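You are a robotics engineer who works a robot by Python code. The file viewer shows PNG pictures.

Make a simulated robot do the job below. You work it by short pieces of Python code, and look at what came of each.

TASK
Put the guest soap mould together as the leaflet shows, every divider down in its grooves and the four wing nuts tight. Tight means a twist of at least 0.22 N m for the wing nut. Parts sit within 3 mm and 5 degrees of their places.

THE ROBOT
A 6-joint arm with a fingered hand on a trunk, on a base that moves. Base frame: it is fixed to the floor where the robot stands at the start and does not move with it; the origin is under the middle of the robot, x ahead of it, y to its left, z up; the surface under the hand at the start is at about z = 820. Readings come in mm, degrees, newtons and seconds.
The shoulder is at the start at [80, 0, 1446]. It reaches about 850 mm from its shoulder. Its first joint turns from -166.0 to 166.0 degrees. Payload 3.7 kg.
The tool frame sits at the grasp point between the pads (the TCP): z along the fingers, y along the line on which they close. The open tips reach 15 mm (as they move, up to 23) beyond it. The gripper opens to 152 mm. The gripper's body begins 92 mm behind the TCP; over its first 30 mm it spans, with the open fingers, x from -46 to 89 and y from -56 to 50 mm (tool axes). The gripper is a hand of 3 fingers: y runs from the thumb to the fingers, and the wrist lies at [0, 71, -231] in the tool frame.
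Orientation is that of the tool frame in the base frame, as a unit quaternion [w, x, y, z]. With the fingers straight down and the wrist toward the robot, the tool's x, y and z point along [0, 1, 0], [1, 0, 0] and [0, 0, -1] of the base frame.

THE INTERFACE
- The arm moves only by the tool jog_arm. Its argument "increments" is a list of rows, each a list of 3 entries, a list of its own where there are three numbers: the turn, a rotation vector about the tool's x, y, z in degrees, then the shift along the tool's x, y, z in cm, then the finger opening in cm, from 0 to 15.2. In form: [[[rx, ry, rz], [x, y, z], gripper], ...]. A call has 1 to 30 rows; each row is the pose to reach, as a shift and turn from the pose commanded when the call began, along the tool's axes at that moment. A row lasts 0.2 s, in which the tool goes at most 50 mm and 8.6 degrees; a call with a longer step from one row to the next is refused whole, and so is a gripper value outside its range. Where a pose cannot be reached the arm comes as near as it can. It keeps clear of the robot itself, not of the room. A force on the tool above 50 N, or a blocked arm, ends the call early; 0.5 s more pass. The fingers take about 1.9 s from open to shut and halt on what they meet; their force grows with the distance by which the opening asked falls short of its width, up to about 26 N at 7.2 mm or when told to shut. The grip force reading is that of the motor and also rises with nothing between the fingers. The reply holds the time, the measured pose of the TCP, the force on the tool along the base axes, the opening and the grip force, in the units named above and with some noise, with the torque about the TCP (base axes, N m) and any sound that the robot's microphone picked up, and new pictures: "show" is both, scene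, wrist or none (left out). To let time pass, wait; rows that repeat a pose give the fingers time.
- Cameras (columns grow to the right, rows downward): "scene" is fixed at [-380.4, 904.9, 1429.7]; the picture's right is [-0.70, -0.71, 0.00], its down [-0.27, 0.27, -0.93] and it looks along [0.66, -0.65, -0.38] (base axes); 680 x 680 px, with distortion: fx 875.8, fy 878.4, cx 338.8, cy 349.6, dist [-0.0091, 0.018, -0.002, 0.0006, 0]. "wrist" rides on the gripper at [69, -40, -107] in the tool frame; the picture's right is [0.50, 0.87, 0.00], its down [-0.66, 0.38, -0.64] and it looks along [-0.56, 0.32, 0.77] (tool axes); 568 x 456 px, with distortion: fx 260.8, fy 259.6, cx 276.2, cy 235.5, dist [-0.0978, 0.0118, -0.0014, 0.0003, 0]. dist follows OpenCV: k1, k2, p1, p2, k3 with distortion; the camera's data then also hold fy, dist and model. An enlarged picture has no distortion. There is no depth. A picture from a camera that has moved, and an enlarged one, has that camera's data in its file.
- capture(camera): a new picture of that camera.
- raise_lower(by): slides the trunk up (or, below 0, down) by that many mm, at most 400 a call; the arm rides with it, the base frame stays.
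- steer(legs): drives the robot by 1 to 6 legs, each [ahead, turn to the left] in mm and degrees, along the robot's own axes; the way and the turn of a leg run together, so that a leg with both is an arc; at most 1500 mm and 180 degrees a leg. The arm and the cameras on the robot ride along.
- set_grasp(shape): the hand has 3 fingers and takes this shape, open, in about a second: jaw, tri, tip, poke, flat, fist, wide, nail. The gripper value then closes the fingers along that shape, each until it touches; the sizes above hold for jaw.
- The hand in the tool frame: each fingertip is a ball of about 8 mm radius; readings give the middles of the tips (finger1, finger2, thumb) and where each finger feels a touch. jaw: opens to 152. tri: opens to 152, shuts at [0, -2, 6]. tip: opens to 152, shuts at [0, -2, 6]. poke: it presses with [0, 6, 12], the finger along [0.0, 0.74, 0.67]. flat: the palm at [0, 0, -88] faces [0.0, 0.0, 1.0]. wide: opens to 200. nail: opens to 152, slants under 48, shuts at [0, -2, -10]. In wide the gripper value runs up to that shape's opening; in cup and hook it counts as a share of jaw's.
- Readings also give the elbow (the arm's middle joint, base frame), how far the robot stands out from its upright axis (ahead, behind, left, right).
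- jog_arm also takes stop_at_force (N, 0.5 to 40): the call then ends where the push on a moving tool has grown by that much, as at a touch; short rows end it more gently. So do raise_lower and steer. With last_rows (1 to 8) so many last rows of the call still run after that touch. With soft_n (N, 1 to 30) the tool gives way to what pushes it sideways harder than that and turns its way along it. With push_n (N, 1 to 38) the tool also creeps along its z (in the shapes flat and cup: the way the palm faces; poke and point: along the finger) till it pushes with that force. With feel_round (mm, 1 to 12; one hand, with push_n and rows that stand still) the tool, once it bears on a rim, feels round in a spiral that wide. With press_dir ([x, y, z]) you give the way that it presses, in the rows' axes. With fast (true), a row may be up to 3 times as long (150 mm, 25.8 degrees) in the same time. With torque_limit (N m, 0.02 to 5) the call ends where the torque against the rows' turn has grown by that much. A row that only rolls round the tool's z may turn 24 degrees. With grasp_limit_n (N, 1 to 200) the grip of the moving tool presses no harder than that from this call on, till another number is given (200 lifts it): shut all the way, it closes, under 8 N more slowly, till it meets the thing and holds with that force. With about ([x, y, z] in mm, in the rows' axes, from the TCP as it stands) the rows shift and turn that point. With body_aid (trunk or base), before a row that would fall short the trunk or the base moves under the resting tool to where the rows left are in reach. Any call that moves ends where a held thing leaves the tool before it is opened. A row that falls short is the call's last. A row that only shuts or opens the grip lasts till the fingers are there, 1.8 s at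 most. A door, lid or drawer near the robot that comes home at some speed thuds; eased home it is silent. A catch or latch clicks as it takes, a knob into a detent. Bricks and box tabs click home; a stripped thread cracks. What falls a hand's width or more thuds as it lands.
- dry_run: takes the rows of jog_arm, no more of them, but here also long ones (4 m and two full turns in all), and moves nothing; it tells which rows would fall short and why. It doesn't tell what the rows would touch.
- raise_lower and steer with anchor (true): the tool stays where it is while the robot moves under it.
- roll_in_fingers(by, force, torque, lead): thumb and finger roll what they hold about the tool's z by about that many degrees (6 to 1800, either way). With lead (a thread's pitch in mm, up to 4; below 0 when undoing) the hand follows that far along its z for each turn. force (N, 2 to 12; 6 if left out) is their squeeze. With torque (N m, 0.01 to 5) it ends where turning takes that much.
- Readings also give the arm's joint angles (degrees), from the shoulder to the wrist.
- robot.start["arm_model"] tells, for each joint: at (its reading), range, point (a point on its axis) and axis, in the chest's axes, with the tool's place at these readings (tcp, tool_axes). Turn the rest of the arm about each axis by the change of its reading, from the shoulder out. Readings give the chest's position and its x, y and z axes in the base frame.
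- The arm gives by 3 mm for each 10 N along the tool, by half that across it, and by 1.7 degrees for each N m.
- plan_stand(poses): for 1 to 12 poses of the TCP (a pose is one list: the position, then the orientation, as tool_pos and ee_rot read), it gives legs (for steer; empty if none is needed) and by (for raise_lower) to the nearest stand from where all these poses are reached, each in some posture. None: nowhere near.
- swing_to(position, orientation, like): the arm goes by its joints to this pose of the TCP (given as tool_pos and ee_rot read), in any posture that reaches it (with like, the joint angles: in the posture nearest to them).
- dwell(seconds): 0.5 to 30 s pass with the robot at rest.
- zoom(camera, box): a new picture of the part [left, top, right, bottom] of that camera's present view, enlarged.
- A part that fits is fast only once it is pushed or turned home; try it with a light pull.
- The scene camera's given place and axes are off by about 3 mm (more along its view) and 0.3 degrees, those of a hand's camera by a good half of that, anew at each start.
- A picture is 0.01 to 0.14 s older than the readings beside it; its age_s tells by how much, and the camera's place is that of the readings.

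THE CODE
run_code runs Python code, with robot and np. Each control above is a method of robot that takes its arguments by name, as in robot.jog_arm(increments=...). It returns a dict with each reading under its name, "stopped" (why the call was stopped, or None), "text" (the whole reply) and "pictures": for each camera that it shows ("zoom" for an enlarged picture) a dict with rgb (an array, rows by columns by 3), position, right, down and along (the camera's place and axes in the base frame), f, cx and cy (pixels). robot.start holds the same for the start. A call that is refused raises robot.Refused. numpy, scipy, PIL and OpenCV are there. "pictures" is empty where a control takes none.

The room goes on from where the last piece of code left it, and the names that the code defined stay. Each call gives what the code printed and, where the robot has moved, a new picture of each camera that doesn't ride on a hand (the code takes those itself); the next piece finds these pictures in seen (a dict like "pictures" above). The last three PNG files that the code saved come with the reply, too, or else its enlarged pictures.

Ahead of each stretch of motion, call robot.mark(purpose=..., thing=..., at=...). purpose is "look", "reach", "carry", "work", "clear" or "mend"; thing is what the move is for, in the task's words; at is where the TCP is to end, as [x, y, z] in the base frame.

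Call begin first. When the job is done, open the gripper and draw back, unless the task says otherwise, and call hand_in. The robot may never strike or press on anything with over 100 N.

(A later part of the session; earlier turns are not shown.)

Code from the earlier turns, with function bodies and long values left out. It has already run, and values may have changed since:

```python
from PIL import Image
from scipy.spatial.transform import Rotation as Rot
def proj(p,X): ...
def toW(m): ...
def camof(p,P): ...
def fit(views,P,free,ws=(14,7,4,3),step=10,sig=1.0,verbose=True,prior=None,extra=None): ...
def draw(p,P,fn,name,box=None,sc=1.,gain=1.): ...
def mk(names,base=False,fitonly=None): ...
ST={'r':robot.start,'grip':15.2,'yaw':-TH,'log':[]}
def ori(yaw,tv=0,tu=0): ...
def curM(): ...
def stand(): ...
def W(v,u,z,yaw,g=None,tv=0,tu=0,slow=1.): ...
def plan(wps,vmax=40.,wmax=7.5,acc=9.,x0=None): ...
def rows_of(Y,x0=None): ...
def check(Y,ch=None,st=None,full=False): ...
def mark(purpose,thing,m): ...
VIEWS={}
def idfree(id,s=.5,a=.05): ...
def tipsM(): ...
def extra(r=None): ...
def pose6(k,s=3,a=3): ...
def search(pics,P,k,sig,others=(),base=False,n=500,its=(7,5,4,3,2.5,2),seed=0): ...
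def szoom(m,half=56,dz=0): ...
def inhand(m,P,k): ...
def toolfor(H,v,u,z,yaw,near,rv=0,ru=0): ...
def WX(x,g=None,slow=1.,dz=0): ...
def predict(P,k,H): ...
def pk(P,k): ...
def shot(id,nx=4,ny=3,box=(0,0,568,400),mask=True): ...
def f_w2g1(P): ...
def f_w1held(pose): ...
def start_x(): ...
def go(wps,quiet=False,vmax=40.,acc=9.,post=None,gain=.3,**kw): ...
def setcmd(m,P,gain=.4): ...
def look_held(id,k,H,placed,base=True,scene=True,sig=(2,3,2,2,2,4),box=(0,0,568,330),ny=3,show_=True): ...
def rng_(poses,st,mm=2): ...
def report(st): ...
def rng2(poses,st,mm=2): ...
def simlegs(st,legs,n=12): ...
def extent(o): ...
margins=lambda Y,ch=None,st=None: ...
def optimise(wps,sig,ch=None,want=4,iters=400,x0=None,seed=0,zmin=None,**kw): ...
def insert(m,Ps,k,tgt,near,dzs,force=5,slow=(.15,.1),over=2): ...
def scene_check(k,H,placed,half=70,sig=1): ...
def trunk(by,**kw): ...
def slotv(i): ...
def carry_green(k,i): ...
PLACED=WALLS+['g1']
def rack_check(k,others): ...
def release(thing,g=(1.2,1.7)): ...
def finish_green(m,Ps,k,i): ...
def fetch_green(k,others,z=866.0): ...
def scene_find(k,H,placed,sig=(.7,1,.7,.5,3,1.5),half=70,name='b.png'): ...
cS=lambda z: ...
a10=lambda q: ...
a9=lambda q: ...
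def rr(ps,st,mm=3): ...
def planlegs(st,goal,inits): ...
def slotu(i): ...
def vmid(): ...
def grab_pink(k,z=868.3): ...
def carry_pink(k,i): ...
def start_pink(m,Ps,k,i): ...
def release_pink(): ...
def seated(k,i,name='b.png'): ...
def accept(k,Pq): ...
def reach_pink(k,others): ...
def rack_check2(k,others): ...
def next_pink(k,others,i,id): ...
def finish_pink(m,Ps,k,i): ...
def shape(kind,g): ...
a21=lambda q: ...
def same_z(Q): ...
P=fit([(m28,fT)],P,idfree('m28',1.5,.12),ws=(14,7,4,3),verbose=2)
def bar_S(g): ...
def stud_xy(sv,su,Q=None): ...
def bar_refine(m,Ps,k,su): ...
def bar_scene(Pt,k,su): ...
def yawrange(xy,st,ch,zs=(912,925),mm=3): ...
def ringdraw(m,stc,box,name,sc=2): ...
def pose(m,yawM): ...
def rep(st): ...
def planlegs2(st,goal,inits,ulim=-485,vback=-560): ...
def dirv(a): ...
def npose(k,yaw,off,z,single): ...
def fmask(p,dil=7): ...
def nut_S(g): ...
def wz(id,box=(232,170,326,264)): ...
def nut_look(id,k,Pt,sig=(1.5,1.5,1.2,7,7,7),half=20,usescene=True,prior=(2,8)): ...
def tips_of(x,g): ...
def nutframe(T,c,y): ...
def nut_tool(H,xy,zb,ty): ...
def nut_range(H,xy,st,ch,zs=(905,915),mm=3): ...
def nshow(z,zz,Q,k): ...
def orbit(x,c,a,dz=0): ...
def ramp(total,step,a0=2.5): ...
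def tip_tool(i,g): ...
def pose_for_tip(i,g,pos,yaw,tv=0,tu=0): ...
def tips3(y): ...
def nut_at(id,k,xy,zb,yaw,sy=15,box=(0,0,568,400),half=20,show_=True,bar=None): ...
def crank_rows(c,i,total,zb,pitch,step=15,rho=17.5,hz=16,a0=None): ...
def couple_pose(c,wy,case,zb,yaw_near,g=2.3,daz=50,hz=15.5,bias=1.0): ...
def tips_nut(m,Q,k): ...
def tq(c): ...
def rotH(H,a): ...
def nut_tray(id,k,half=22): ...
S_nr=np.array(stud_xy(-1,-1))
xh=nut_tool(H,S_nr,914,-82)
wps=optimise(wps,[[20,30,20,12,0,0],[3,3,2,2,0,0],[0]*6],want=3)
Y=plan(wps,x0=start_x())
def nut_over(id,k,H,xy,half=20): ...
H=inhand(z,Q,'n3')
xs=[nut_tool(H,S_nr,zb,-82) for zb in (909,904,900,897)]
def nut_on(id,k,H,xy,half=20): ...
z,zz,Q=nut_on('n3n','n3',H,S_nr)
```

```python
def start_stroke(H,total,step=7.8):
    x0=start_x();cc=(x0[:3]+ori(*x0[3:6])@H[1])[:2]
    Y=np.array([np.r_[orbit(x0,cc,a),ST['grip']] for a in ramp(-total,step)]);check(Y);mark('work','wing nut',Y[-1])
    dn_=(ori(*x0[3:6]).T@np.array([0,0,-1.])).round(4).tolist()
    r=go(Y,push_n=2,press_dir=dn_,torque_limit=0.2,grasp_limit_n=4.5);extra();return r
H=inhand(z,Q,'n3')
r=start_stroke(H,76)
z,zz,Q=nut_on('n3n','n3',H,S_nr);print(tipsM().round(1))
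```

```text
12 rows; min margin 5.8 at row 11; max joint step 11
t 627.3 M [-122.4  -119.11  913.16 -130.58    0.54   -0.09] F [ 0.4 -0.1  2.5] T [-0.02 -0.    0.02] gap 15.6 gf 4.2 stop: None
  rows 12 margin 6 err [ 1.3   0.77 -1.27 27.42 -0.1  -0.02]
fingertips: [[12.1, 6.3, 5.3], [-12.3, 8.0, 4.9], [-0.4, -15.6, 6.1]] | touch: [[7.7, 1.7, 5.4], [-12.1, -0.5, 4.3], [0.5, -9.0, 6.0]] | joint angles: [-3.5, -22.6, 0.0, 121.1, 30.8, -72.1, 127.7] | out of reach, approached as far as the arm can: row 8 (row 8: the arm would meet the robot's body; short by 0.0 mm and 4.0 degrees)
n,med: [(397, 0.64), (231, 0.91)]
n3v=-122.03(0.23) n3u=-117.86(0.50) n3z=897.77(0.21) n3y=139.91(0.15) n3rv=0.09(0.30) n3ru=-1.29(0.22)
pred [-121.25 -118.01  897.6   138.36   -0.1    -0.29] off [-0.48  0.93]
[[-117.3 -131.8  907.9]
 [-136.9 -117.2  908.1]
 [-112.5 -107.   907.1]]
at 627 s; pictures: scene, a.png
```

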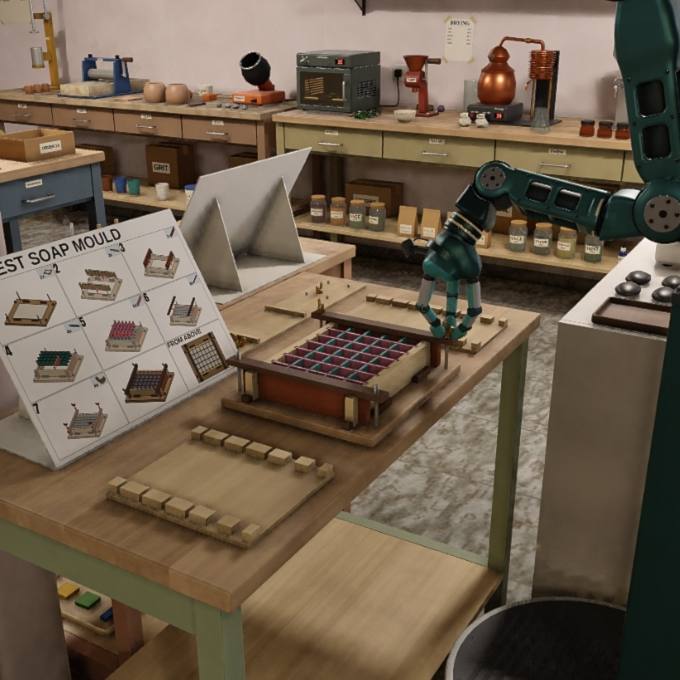

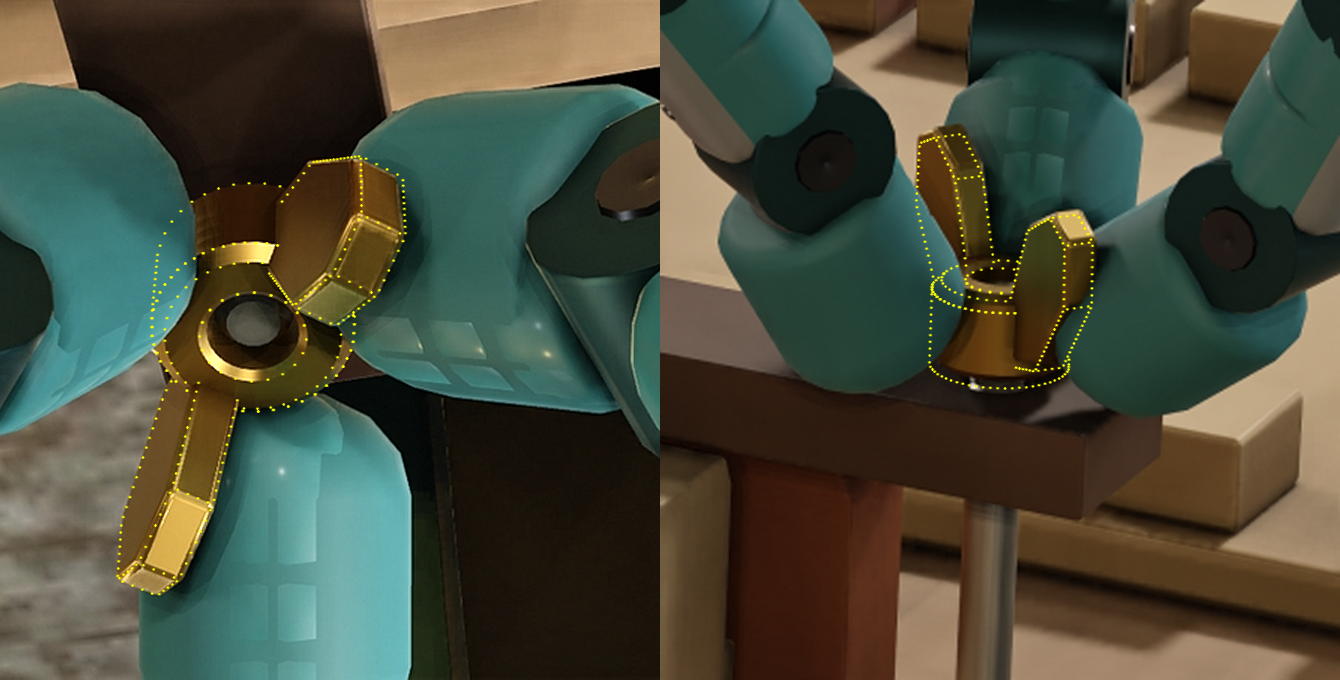

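```python
def nut_clear(y,c,wy,zb):
    T=tips3(y);L=np.c_[nutframe(T[:,:2],c,wy),T[:,2]-zb];out=[]
    for a,l,h in L:
        dw=np.linalg.norm([max(0,abs(a)-18,8-abs(a)),max(0,abs(l)-1.65),max(0,h-22)]);dh=np.hypot(max(0,np.hypot(a,l)-7.5),max(0,h-10.4));out.append(round(min(dw,dh),1))
    return out
def to_crank(c,wy,zb,i,yaw1,g1=5.5,daz=50):
    x0=start_x();y0=np.r_[x0+[0,0,2.5,0,0,0],2.5];t0=tips3(y0)[i];az=np.degrees(np.arctan2(*(t0[:2]-c)[::-1]));a1=wy+daz;a1+=180*np.round((az-a1)/180);Y=[y0];r0=np.linalg.norm(t0[:2]-c)
    for s,g,rho in zip((.06,.22,.48,.75,.93,1.),(3.5,4.4,5.0,g1,g1,g1),(r0+2.5,r0+2.5,20.5,19,18,17.8)):
        k=min(1,.25+s*1.2);o=x0[3:]*(1-s)+np.array([yaw1,0,0])*s
        Y.append(np.r_[pose_for_tip(i,g,np.r_[c+rho*dirv(az+(a1-az)*k),t0[2]*(1-k)+k*(zb+16)],*o),g])
    for y in Y: print(y.round(1),nut_clear(y,c,wy,zb))
    return np.array(Y)
ST['yaw']=curM()[3];ST['chain']=curM();c=S_nr+[-.1,.4]
Y=to_crank(c,139.9,898.4,1,-105);check(Y)
x1=Y[-1];t1=tips3(x1)[1];circ=[np.r_[x1[:2]-t1[:2]+c+17.5*dirv(a),x1[2]-4,x1[3:]] for a in range(0,360,45)];check(np.array(circ),full=True)
print(robot.dry_run(increments=rows_of(np.vstack([Y,circ]),start_x()))['text'])
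```

```text
[-122.4 -119.1  915.7 -130.6    0.5   -0.1    2.5] [np.float64(9.9), np.float64(9.6), np.float64(12.3)]
[-120.1 -121.4  917.3 -129.     0.5   -0.1    3.5] [np.float64(14.4), np.float64(13.0), np.float64(17.4)]
[-115.4 -121.4  918.2 -125.     0.4   -0.1    4.4] [np.float64(18.8), np.float64(14.1), np.float64(24.9)]
[-108.8 -119.8  919.7 -118.3    0.3   -0.     5. ] [np.float64(24.5), np.float64(13.3), np.float64(32.9)]
[-105.  -116.3  920.5 -111.4    0.1   -0.     5.5] [np.float64(28.8), np.float64(12.8), np.float64(39.2)]
[-104.5 -113.3  920.4 -106.8    0.    -0.     5.5] [np.float64(28.8), np.float64(11.9), np.float64(40.9)]
[-104.6 -112.2  920.4 -105.     0.     0.     5.5] [np.float64(28.9), np.float64(11.7), np.float64(41.4)]
7 rows; min margin 23.4 at row 6; max joint step 5
[ -70. -109.  916. -105.    0.    0.    6.] [ -2.  -8. 111.  39. -91. 108.] 24
[ -75.  -97.  916. -105.    0.    0.    6.] [ -5.  -9. 112.  38. -89. 111.] 26
[ -87.  -92.  916. -105.    0.    0.    6.] [ -7. -11. 113.  38. -88. 111.] 27
[ -99.  -97.  916. -105.    0.    0.    6.] [ -5. -13. 115.  38. -89. 110.] 26
[-105. -109.  916. -105.    0.    0.    6.] [ -2. -14. 116.  39. -90. 108.] 25
[ -99. -122.  916. -105.    0.    0.    6.] [  1. -13. 115.  39. -92. 105.] 23
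[ -87. -127.  916. -105.    0.    0.    6.] [  2. -11. 113.  39. -93. 105.] 22
[ -75. -122.  916. -105.    0.    0.    6.] [  1.  -9. 111.  39. -93. 106.] 22
8 rows; min margin 21.6 at row 6; max joint step 3
every row is in reach
fingertips at the last pose, as now bent (base frame): [[520.0, -179.0, 912.0], [496.0, -179.0, 912.0], [508.0, -156.0, 911.0]]
at 627 s; pictures: scene
```

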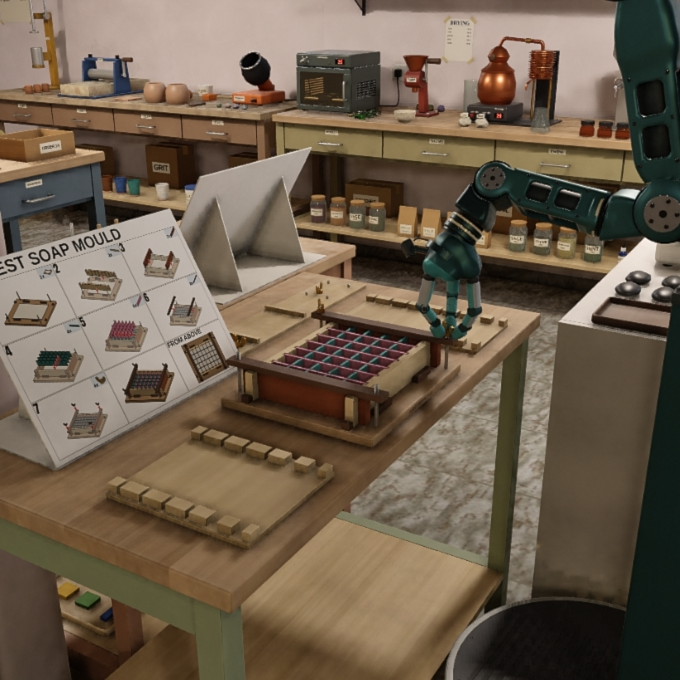

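```python
def circle_from(y,c,i,total,zb,step=24,rho=17.5,hz=16,pitch=1.,tip=None):
    off=ori(*y[3:6])@(tip_tool(i,y[6]) if tip is None else np.array(tip));t=y[:3]+off;a0=np.degrees(np.arctan2(*(t[:2]-c)[::-1]));r0=np.linalg.norm(t[:2]-c);Y=[]
    for a in ramp(-total,step,step/2.2):
        k=min(1,-a/45.);Y.append(np.r_[np.r_[c+(r0*(1-k)+rho*k)*dirv(a0+a),t[2]*(1-k)+k*(zb+hz)+pitch*a/360]-off,y[3:]])
    return np.array(Y)
Y2=np.vstack([Y,circle_from(Y[-1],c,1,530,898.4,step=25)]);check(Y2)
mark('work','wing nut',Y2[-1]);r=go(Y2);extra()
def crank_look(id,k,xy,c,i,zb):
    t=tipsM()[i];az=np.degrees(np.arctan2(*(t[:2]-c)[::-1]));print('az %.1f rho %.1f'%(az,np.linalg.norm(t[:2]-c)))
    m,zz,Q=nut_at(id,k,xy,zb,az-38,sy=14);tips_nut(m,Q,k);return m,zz,Q
m,zz,Q=crank_look('n3c','n3',S_nr,c,1,897)
```

```text
30 rows; min margin 21.1 at row 18; max joint step 5
t 633.8 M [ -73.65 -102.18  919.38 -105.17    0.03    0.17] F [-2.   4.6 -0.5] T [ 0.    0.01 -0.25] gap 54.8 gf 0.1 stop: None
  rows 30 margin 21 err [-3.03  0.99  0.45 -0.17  0.03  0.17]
fingertips: [[31.6, 18.3, 6.2], [-33.0, 17.5, 5.6], [-0.4, -35.6, 5.5]] | touch: [-, [-32.5, 26.4, 2.8], -] | joint angles: [-3.8, -8.9, 0.0, 111.5, 38.5, -90.0, 109.8]
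az 34.6 rho 14.1
n,med: [(45, 0.43), (296, 0.7)]
n3v=-121.51(0.18) n3u=-118.74(0.31) n3z=897.71(0.15) n3y=-14.06(0.59) n3rv=-0.97(0.72) n3ru=-0.68(0.36)
tips [[73.5, 8.9, 14.0], [8.9, 10.9, 14.6], [42.5, 63.4, 14.9]]
at 634 s; pictures: scene, a.png
```

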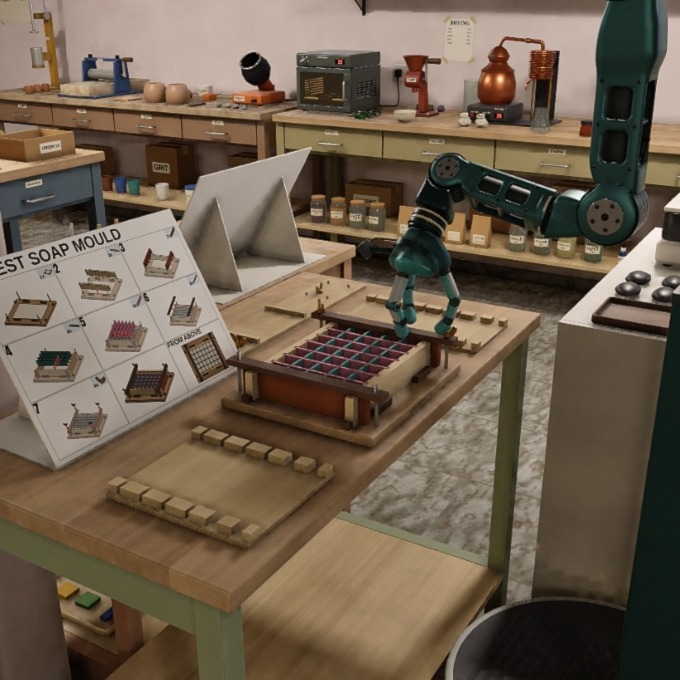

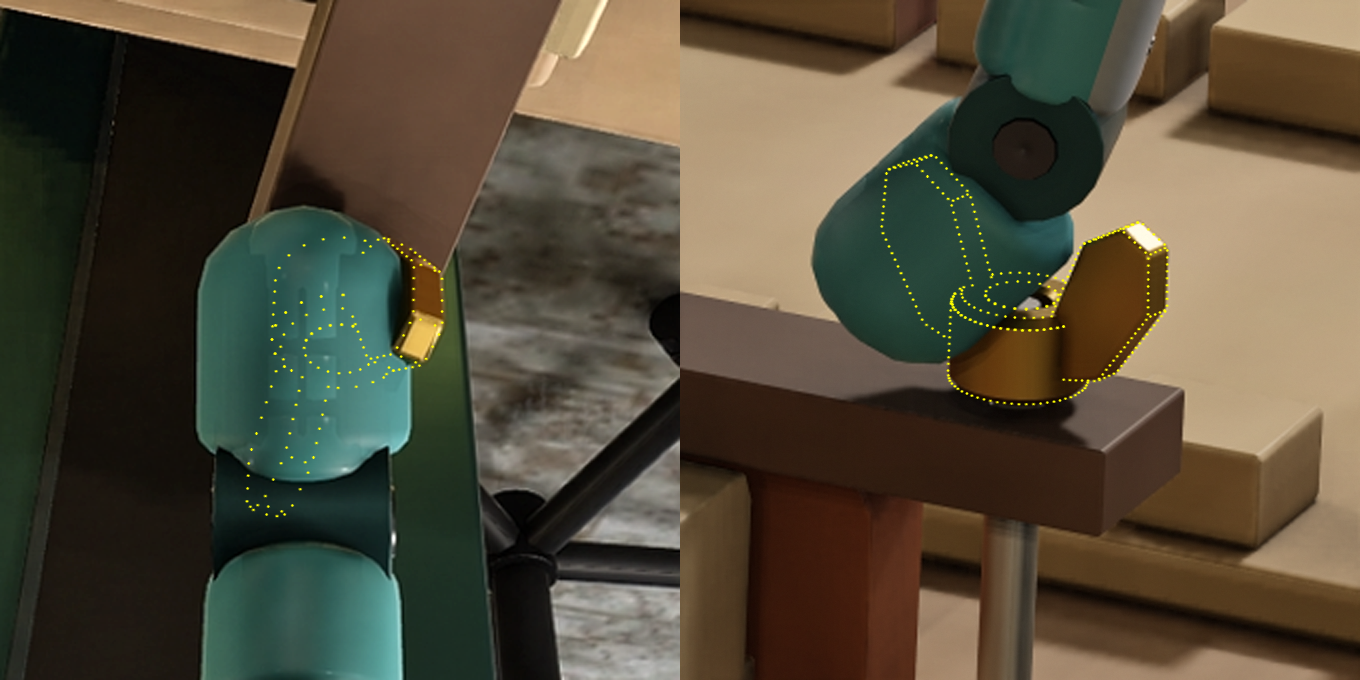

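```python
def nut_z(k,xy,zb,yaw,sy=10,half=16):
    zz=fmask(szoom([*xy,zb+8],half),9);Pt=dict(P,**{k+'v':xy[0],k+'u':xy[1],k+'z':zb,k+'y':yaw,k+'rv':0.,k+'ru':0.});fw=mk([k])
    Q=search([zz],Pt,k,(.1,.1,.7,sy,.01,.01),n=200,its=(7,5,3,2))
    Q.update({k+'u':xy[1],k+'rv':0,k+'ru':0});Q=fit([(zz,fw)],Q,{k+'v':.5,k+'z':1.5,k+'y':8},ws=(5,4,3),step=3);draw(zz,Q,fw,'b.png',sc=1.2,gain=1.3);return Q
Q=nut_z('n3',c,897.3,-14)
Pb=fit([(szoom([-60,-118,860],60),mk(PLACED,True))],P,{'bv':1,'bu':.01,'byaw':.01},ws=(5,3))
```

```text
n,med: [(402, 0.65)]
n3v=-121.72(0.08) n3z=897.65(0.04) n3y=-14.45(0.52)
n,med: [(1036, 0.95)]
bv=2.57(0.11) bu=5.81(0.01) byaw=0.10(0.01)
at 634 s; pictures: b.png
```

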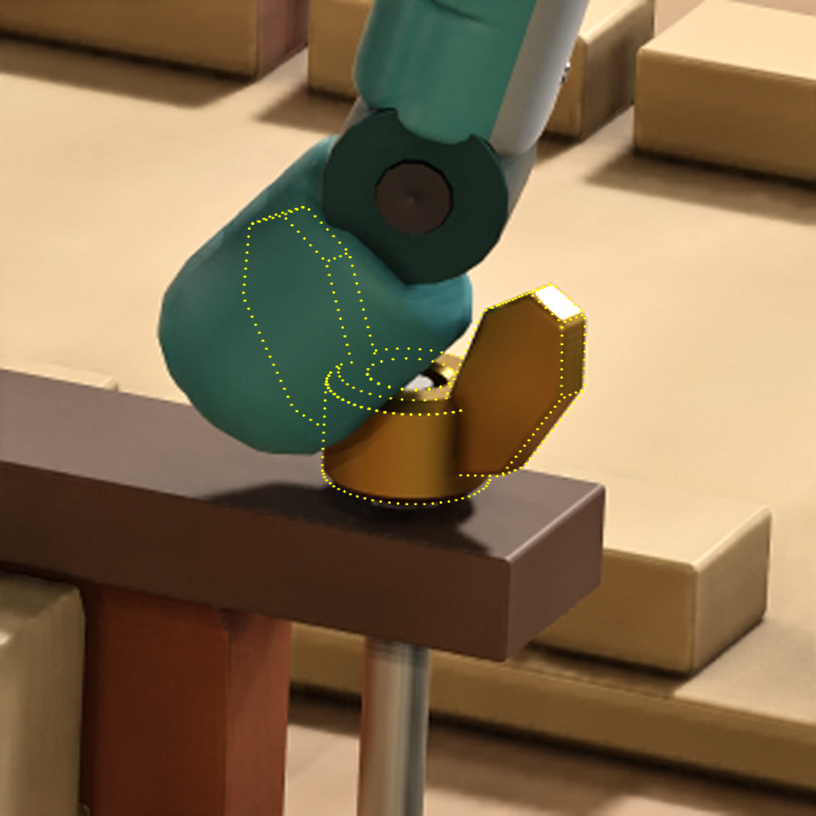

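```python
y=np.r_[start_x(),ST['grip']];Y2=circle_from(y,c,1,660,897.3,step=24,rho=18.8,hz=16.8);check(Y2)
r=go(Y2);extra()
m,zz,Q=crank_look('n3c','n3',S_nr,c,1,895.6);Q=nut_z('n3',c,895.7,Q['n3y'])
```

```text
29 rows; min margin 21.1 at row 4; max joint step 2
t 640.1 M [ -84.58  -88.75  919.07 -104.89    0.06   -0.  ] F [0.  0.  0.3] T [-0.01  0.01 -0.03] gap 54.8 gf 0.0 stop: None
  rows 29 margin 21 err [-0.8   1.87  0.8   0.11  0.06 -0.  ]
fingertips: [[31.6, 18.3, 6.2], [-31.1, 18.3, 5.4], [-0.4, -35.6, 5.5]] | joint angles: [-7.2, -10.7, 0.0, 113.4, 37.6, -88.2, 112.2]
az 83.4 rho 20.1
n,med: [(269, 0.58), (190, 0.65)]
n3v=-121.69(0.14) n3u=-118.27(0.29) n3z=896.74(0.14) n3y=11.78(0.38) n3rv=-0.13(0.59) n3ru=0.03(0.24)
tips [[62.1, -10.1, 15.9], [6.1, 18.1, 16.6], [57.8, 52.4, 16.6]]
n,med: [(265, 0.74)]
n3v=-121.62(0.04) n3z=896.66(0.05) n3y=11.76(0.46)
at 640 s; pictures: scene, a.png, b.png
```

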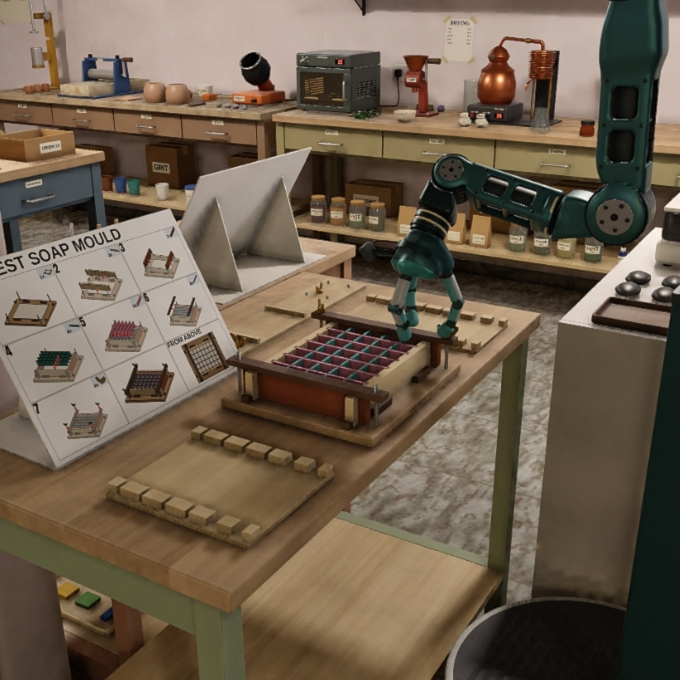

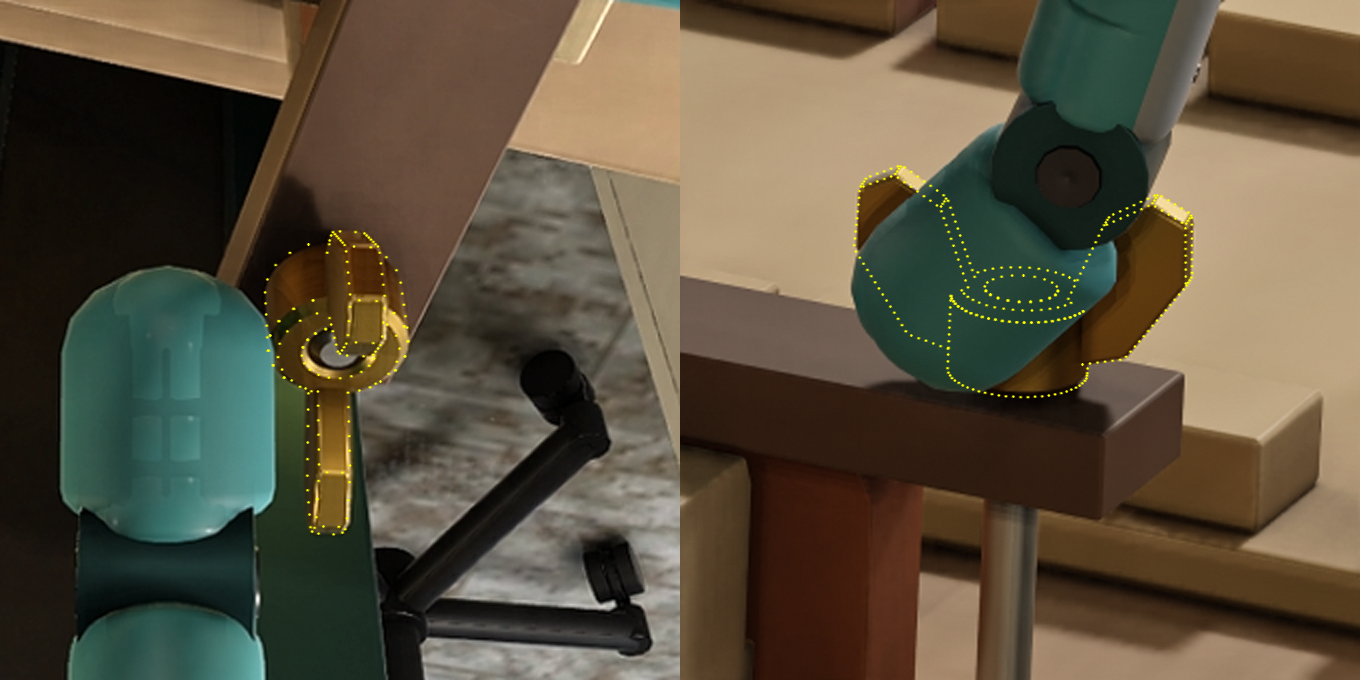

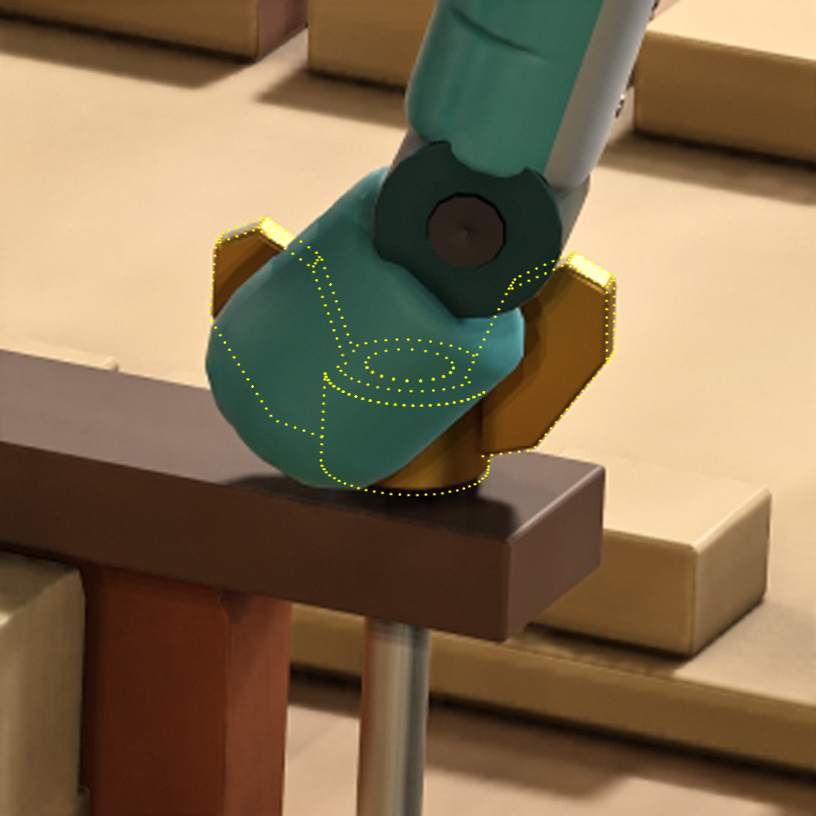

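```python
y=np.r_[start_x(),ST['grip']];Y2=circle_from(y,c,1,440,896.5,step=17,rho=17.0,hz=16.2);check(Y2)
r=go(Y2,stop_at_force=7);extra()
m,zz,Q=crank_look('n3c','n3',S_nr,c,1,895.6);Q=nut_z('n3',c,895.7,Q['n3y'])
```

```text
27 rows; min margin 21.3 at row 10; max joint step 1
t 642.0 M [ -72.05 -106.62  918.44 -105.36   -0.14    0.3 ] F [-0.7  0.3 -0.4] T [-0.02 -0.    0.01] gap 54.0 gf 0.1 stop: stopped in row 7: the force on the tool changed by as much as was asked; the commanded pose now lies on the row's line, as far along as the tool got
  rows 27 margin 22 err [-1.55 -0.4  -0.08 -0.39 -0.16  0.3 ]
fingertips: [[31.6, 18.3, 6.2], [-30.2, 18.2, 6.2], [-0.4, -35.6, 5.5]] | joint angles: [-2.7, -8.7, 0.0, 111.3, 38.8, -90.7, 109.2] | stopped in row 7: the force on the tool changed by as much as was asked; the commanded pose now lies on the row's line, as far along as the tool got
az 8.2 rho 15.8
n,med: [(75, 0.56), (291, 1.05)]
n3v=-122.56(0.15) n3u=-118.90(0.29) n3z=896.09(0.14) n3y=-65.28(0.31) n3rv=0.66(0.37) n3ru=0.01(0.39)
tips [[45.4, 63.2, 15.6], [5.6, 16.0, 15.8], [-16.5, 73.4, 16.6]]
n,med: [(427, 0.39)]
n3v=-121.66(0.04) n3z=896.50(0.03) n3y=-60.65(0.20)
at 642 s; pictures: scene, a.png, b.png
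```

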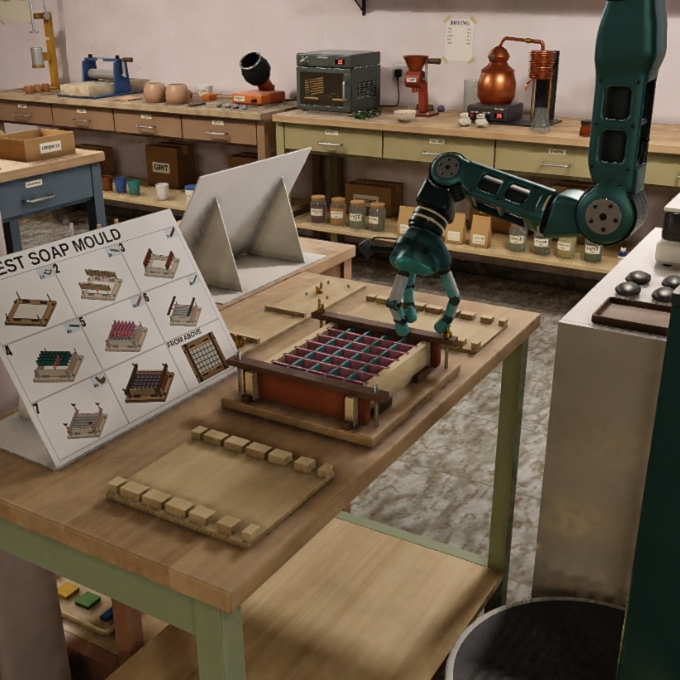

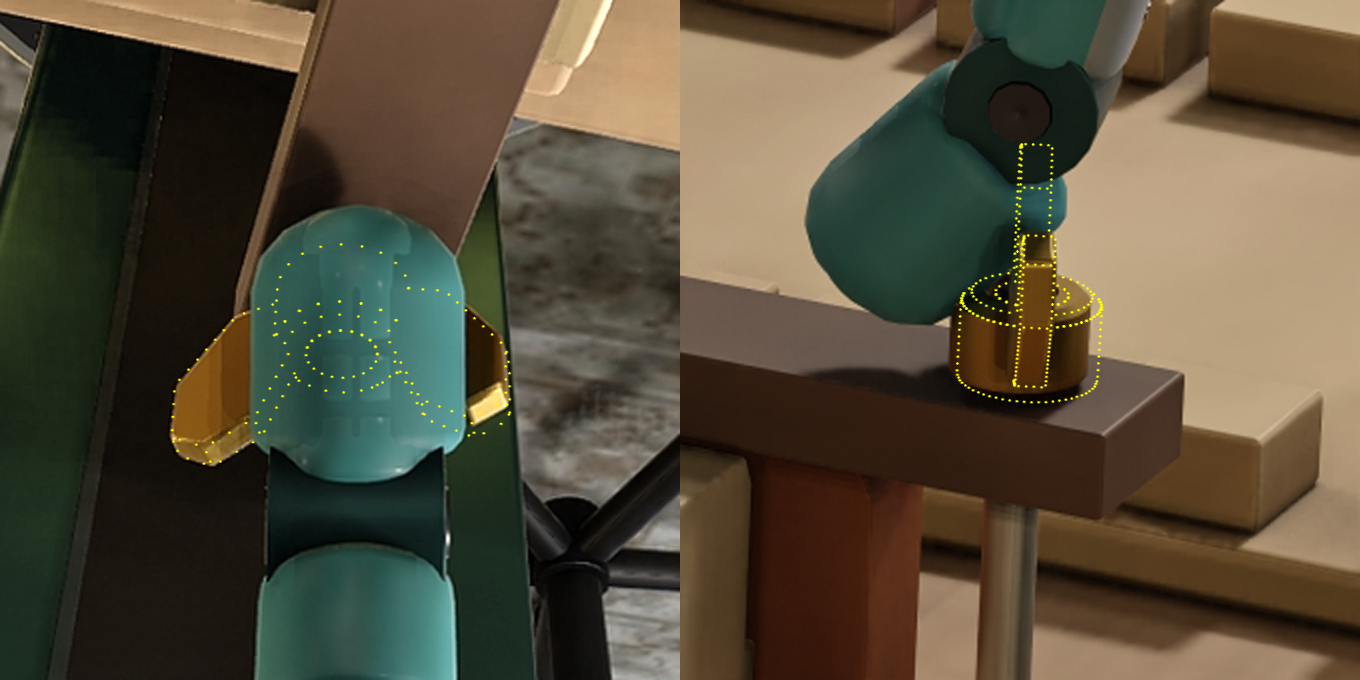

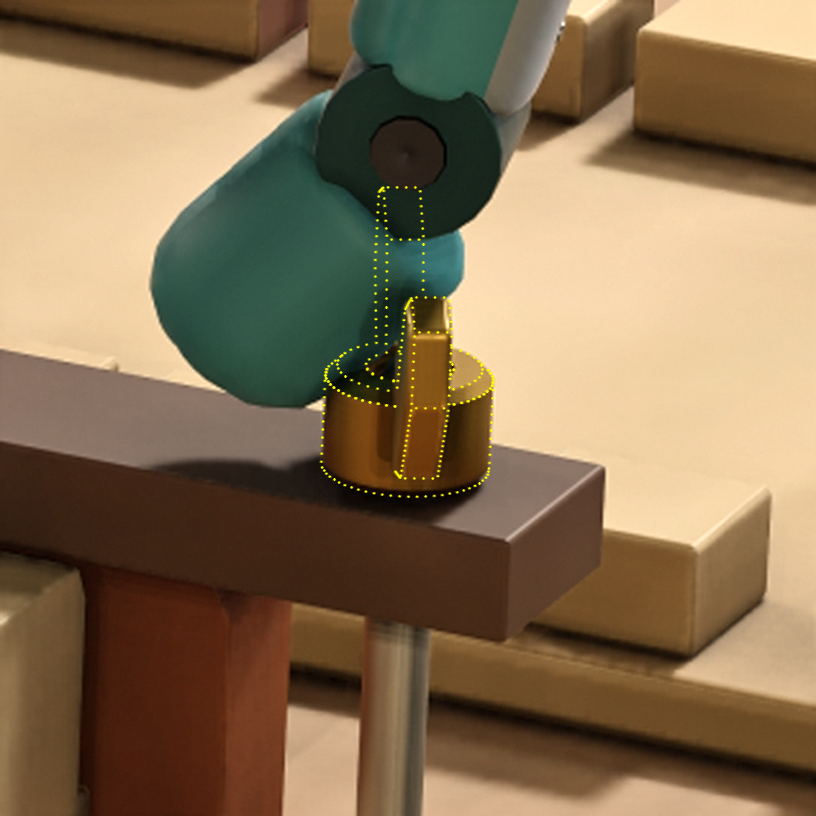

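```python
x0=start_x();t0=x0[:3]+ori(*x0[3:6])@tip_tool(1,5.5);inw=dirv(x0[3]-60+180);Y=[]
for g,ex in ((5.5,4),(6.6,5),(7.8,5),(9.0,4.5),(10.1,3.5),(11,2)):
    Y.append(np.r_[pose_for_tip(1,g,t0+np.r_[ex*inw,0],*x0[3:]),g])
Y=np.array(Y);check(Y)
r=go(Y);extra();print(tipsM().round(1))
zz=szoom([-90,-110,915],55);Image.fromarray(zz['rgb']).save('a.png')
```

```text
6 rows; min margin 24.4 at row 0; max joint step 1
t 643.7 M [ -43.33  -98.58  918.88 -105.22    0.      0.23] F [-0.6 -1.   0.1] T [-0.01  0.    0.  ] gap 105.1 gf 0.2 stop: None
  rows 6 margin 25 err [-1.33 -0.01  0.35 -0.25 -0.02  0.24]
fingertips: [[54.6, 31.1, 5.9], [-53.1, 30.6, 6.9], [-0.2, -62.4, 5.8]] | joint angles: [-4.5, -3.9, 0.0, 106.8, 38.4, -89.8, 110.5]
[[   1.2 -142.9  912.8]
 [-102.6 -114.1  911.9]
 [ -27.1  -38.3  913.3]]
at 644 s; pictures: scene, a.png
```

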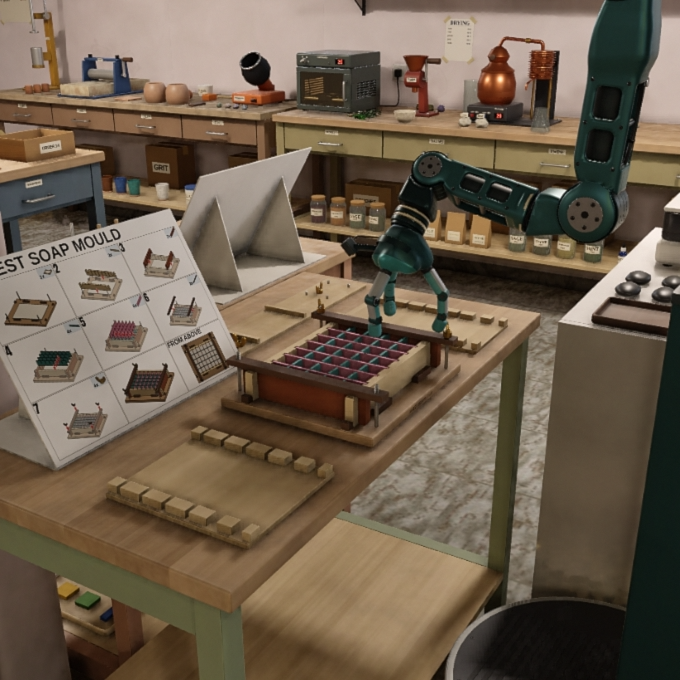

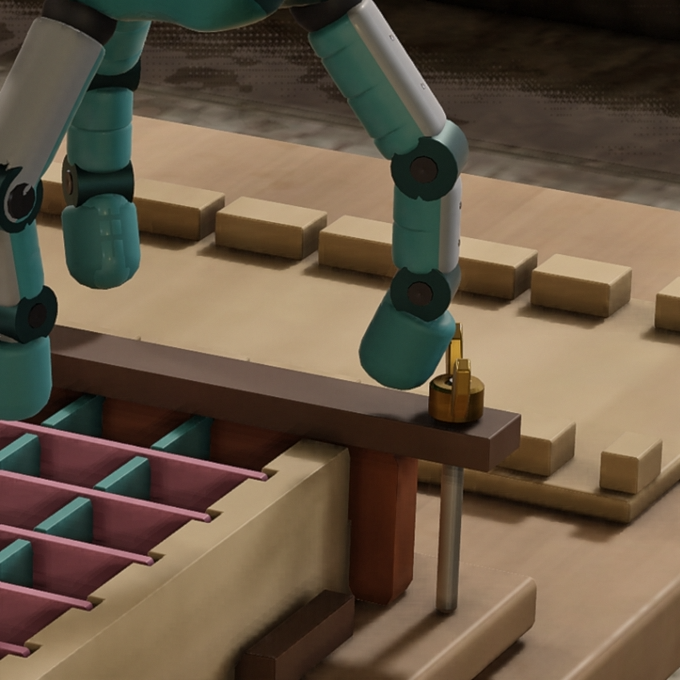

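```python
y=np.r_[start_x(),ST['grip']];c2=c+2.5*inw
Y2=circle_from(y,c2,1,400,896.4,step=17,rho=17.5,hz=15.5,tip=ST['r']['fingertips'][1]);check(Y2)
r=go(Y2,stop_at_force=6);extra()
m,zz,Q=crank_look('n3c','n3',S_nr,c,1,895.6);Q=nut_z('n3',c,895.7,Q['n3y'])
```

```text
25 rows; min margin 22.4 at row 6; max joint step 1
t 649.2 M [ -45.73 -107.51  919.53 -105.49   -0.09    0.33] F [0.9 3.2 1.6] T [-0.03  0.05 -0.19] gap 108.5 gf 0.1 stop: None
  rows 25 margin 23 err [-1.01  2.97  1.81 -0.45 -0.1   0.26]
fingertips: [[55.3, 31.9, 6.4], [-52.7, 31.2, 6.2], [0.6, -63.5, 5.4]] | touch: [-, [-60.0, 38.7, 1.6], -] | joint angles: [-2.4, -4.2, 0.0, 107.0, 38.9, -90.9, 109.2]
az -16.8 rho 17.5
n,med: [(119, 0.33), (442, 0.44)]
n3v=-121.68(0.13) n3u=-118.35(0.29) n3z=896.00(0.13) n3y=-63.93(0.19) n3rv=0.10(0.25) n3ru=0.11(0.35)
tips [[85.2, 93.6, 16.2], [13.1, 13.1, 16.7], [-22.5, 115.8, 18.0]]
n,med: [(615, 0.43)]
n3v=-121.68(0.03) n3z=895.99(0.03) n3y=-63.90(0.15)
at 649 s; pictures: scene, a.png, b.png
```

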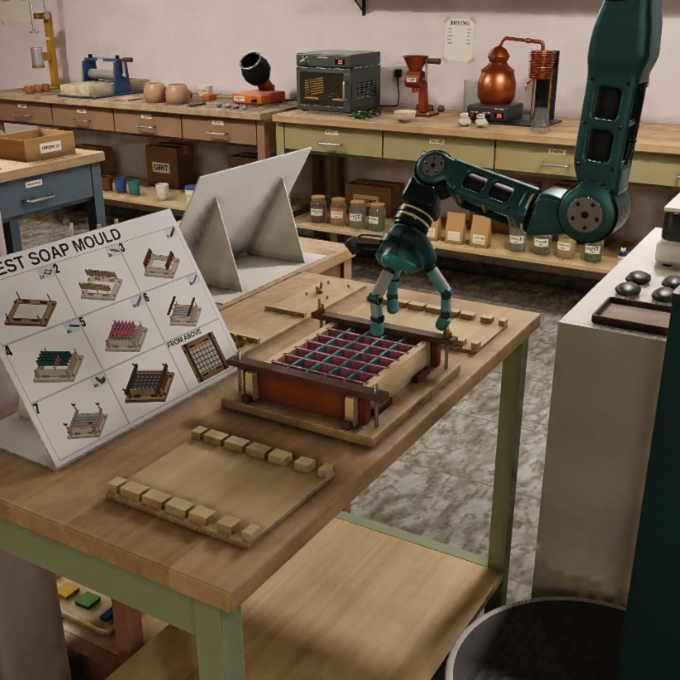

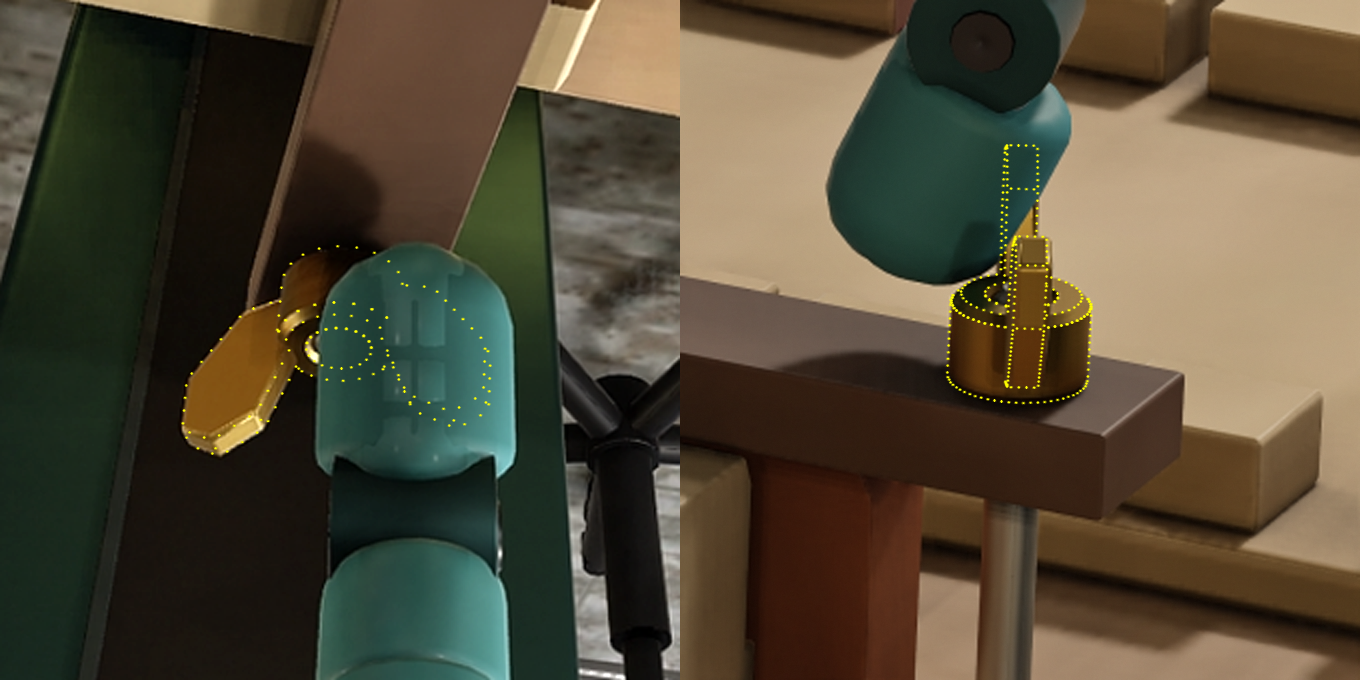

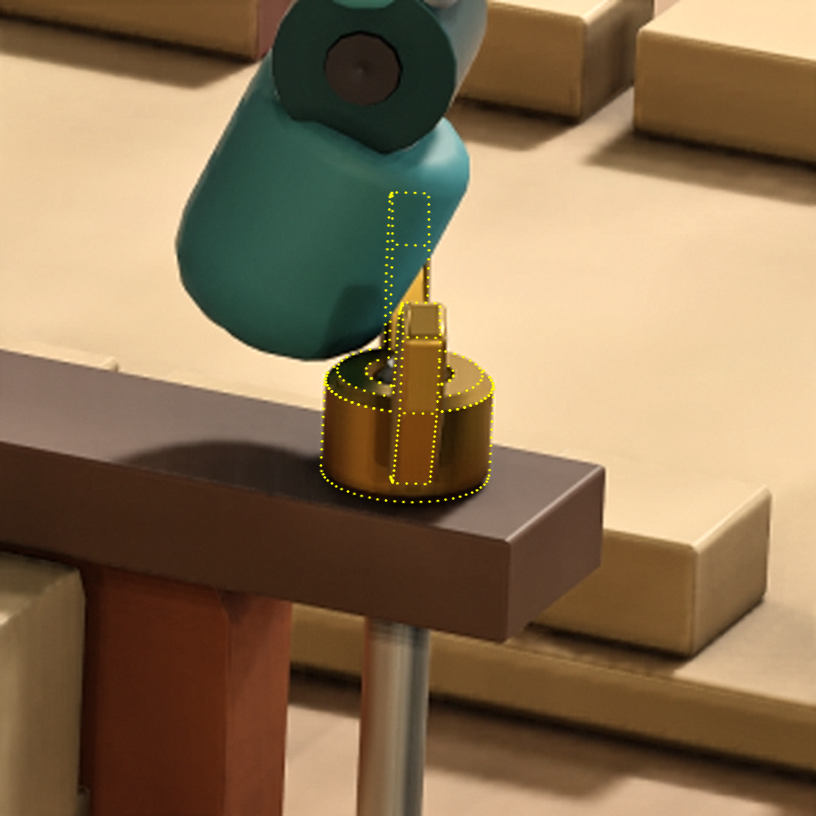

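```python
y=np.r_[start_x(),ST['grip']];c2=c+1.5*inw
Y2=circle_from(y,c2,1,62,895.9,step=15,rho=16.5,hz=14.5,tip=ST['r']['fingertips'][1]);check(Y2)
r=go(Y2,stop_at_force=6);extra()
m,zz,Q=crank_look('n3c','n3',S_nr,c,1,895.8)
```

```text
6 rows; min margin 22.9 at row 5; max joint step 1
t 651.0 M [ -61.94 -119.01  917.01 -105.1    -0.01    0.31] F [ 1.2 -0.6  0.8] T [ 0.02 -0.04  0.07] gap 111.1 gf 0.1 stop: None
  rows 6 margin 23 err [-0.61 -0.95  0.55 -0.06 -0.03  0.24]
fingertips: [[55.3, 31.9, 6.4], [-56.7, 33.0, 5.7], [0.6, -63.5, 5.4]] | touch: [-, [-64.5, 28.5, 0.9], -] | joint angles: [-0.1, -7.1, 0.0, 109.5, 39.3, -92.2, 106.8]
az -101.6 rho 18.0
n,med: [(232, 0.33), (523, 0.44)]
n3v=-121.56(0.13) n3u=-118.57(0.28) n3z=895.72(0.12) n3y=-140.09(0.37) n3rv=0.07(0.34) n3ru=-0.02(0.18)
tips [[-50.3, 101.9, 14.4], [14.9, 10.8, 15.3], [-97.0, 2.3, 15.9]]
at 651 s; pictures: scene, a.png
```

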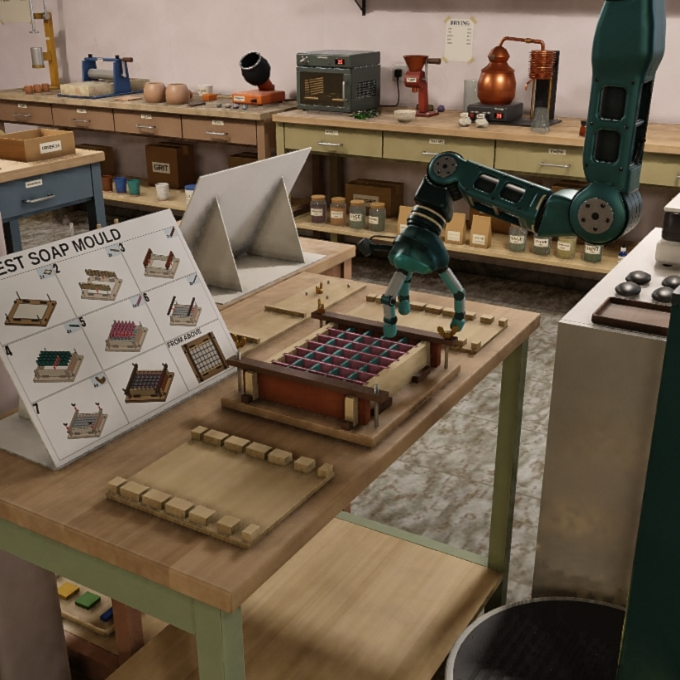

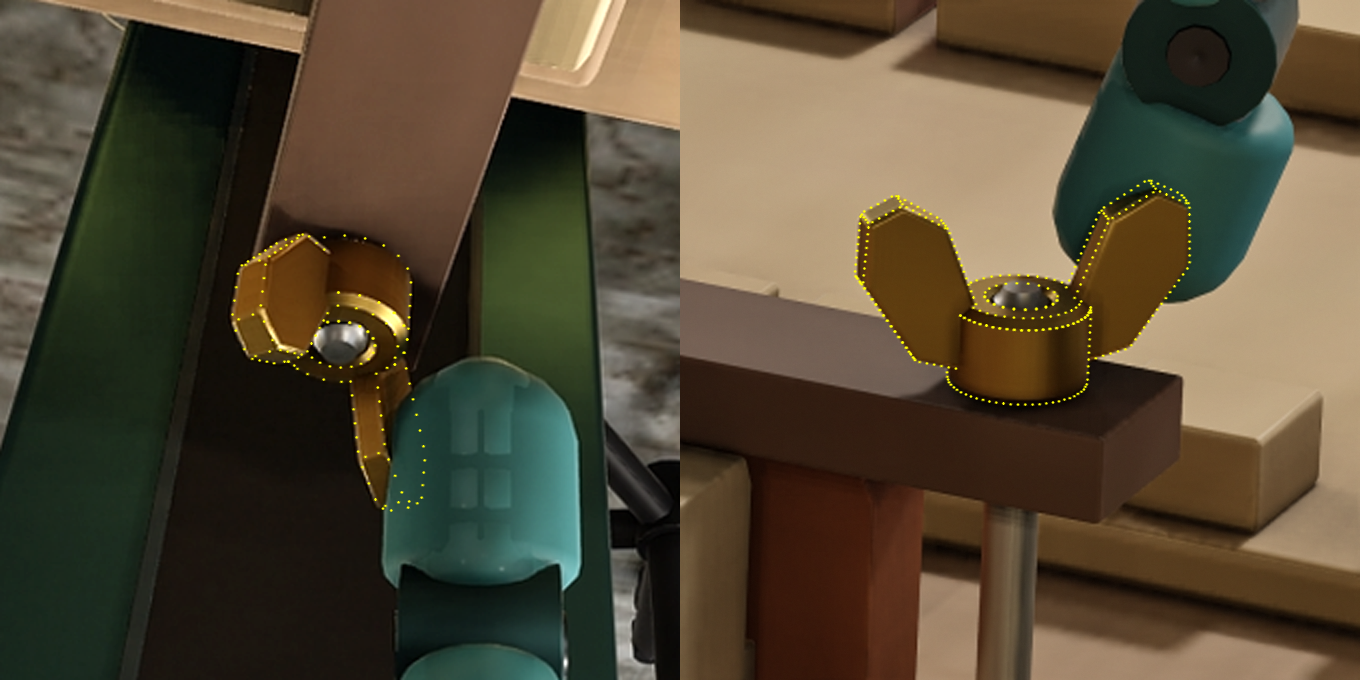

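```python
y=np.r_[start_x(),ST['grip']];c2=c+3.5*inw
Y2=circle_from(y,c2,1,300,895.7,step=15,rho=16.5,hz=14.5);check(Y2)
r=go(Y2,stop_at_force=5);extra()
m,zz,Q=crank_look('n3c','n3',S_nr,c,1,895.1);Q=nut_z('n3',c,895.7,Q['n3y'])
```

```text
21 rows; min margin 23.1 at row 0; max joint step 1
t 655.7 M [ -44.52 -110.97  916.91 -105.49   -0.05    0.27] F [1.6 2.5 0.6] T [-0.02  0.05 -0.13] gap 109.9 gf 0.1 stop: None
  rows 21 margin 23 err [ 0.79  1.74  1.5  -0.43 -0.06  0.13]
fingertips: [[55.3, 31.9, 6.4], [-54.5, 30.5, 6.9], [0.6, -63.5, 5.4]] | touch: [-, [-64.0, 37.7, -1.1], -] | joint angles: [-1.7, -4.2, 0.0, 106.5, 39.0, -90.9, 108.3]
az -24.2 rho 18.0
n,med: [(133, 0.39), (415, 0.36)]
n3v=-121.80(0.13) n3u=-118.14(0.29) n3z=895.00(0.13) n3y=-78.21(0.13) n3rv=-0.05(0.31) n3ru=0.38(0.32)
tips [[63.3, 111.4, 14.8], [11.9, 14.4, 14.5], [-46.5, 106.3, 16.4]]
n,med: [(560, 0.42)]
n3v=-121.69(0.02) n3z=894.96(0.03) n3y=-78.20(0.12)
at 656 s; pictures: scene, a.png, b.png
```

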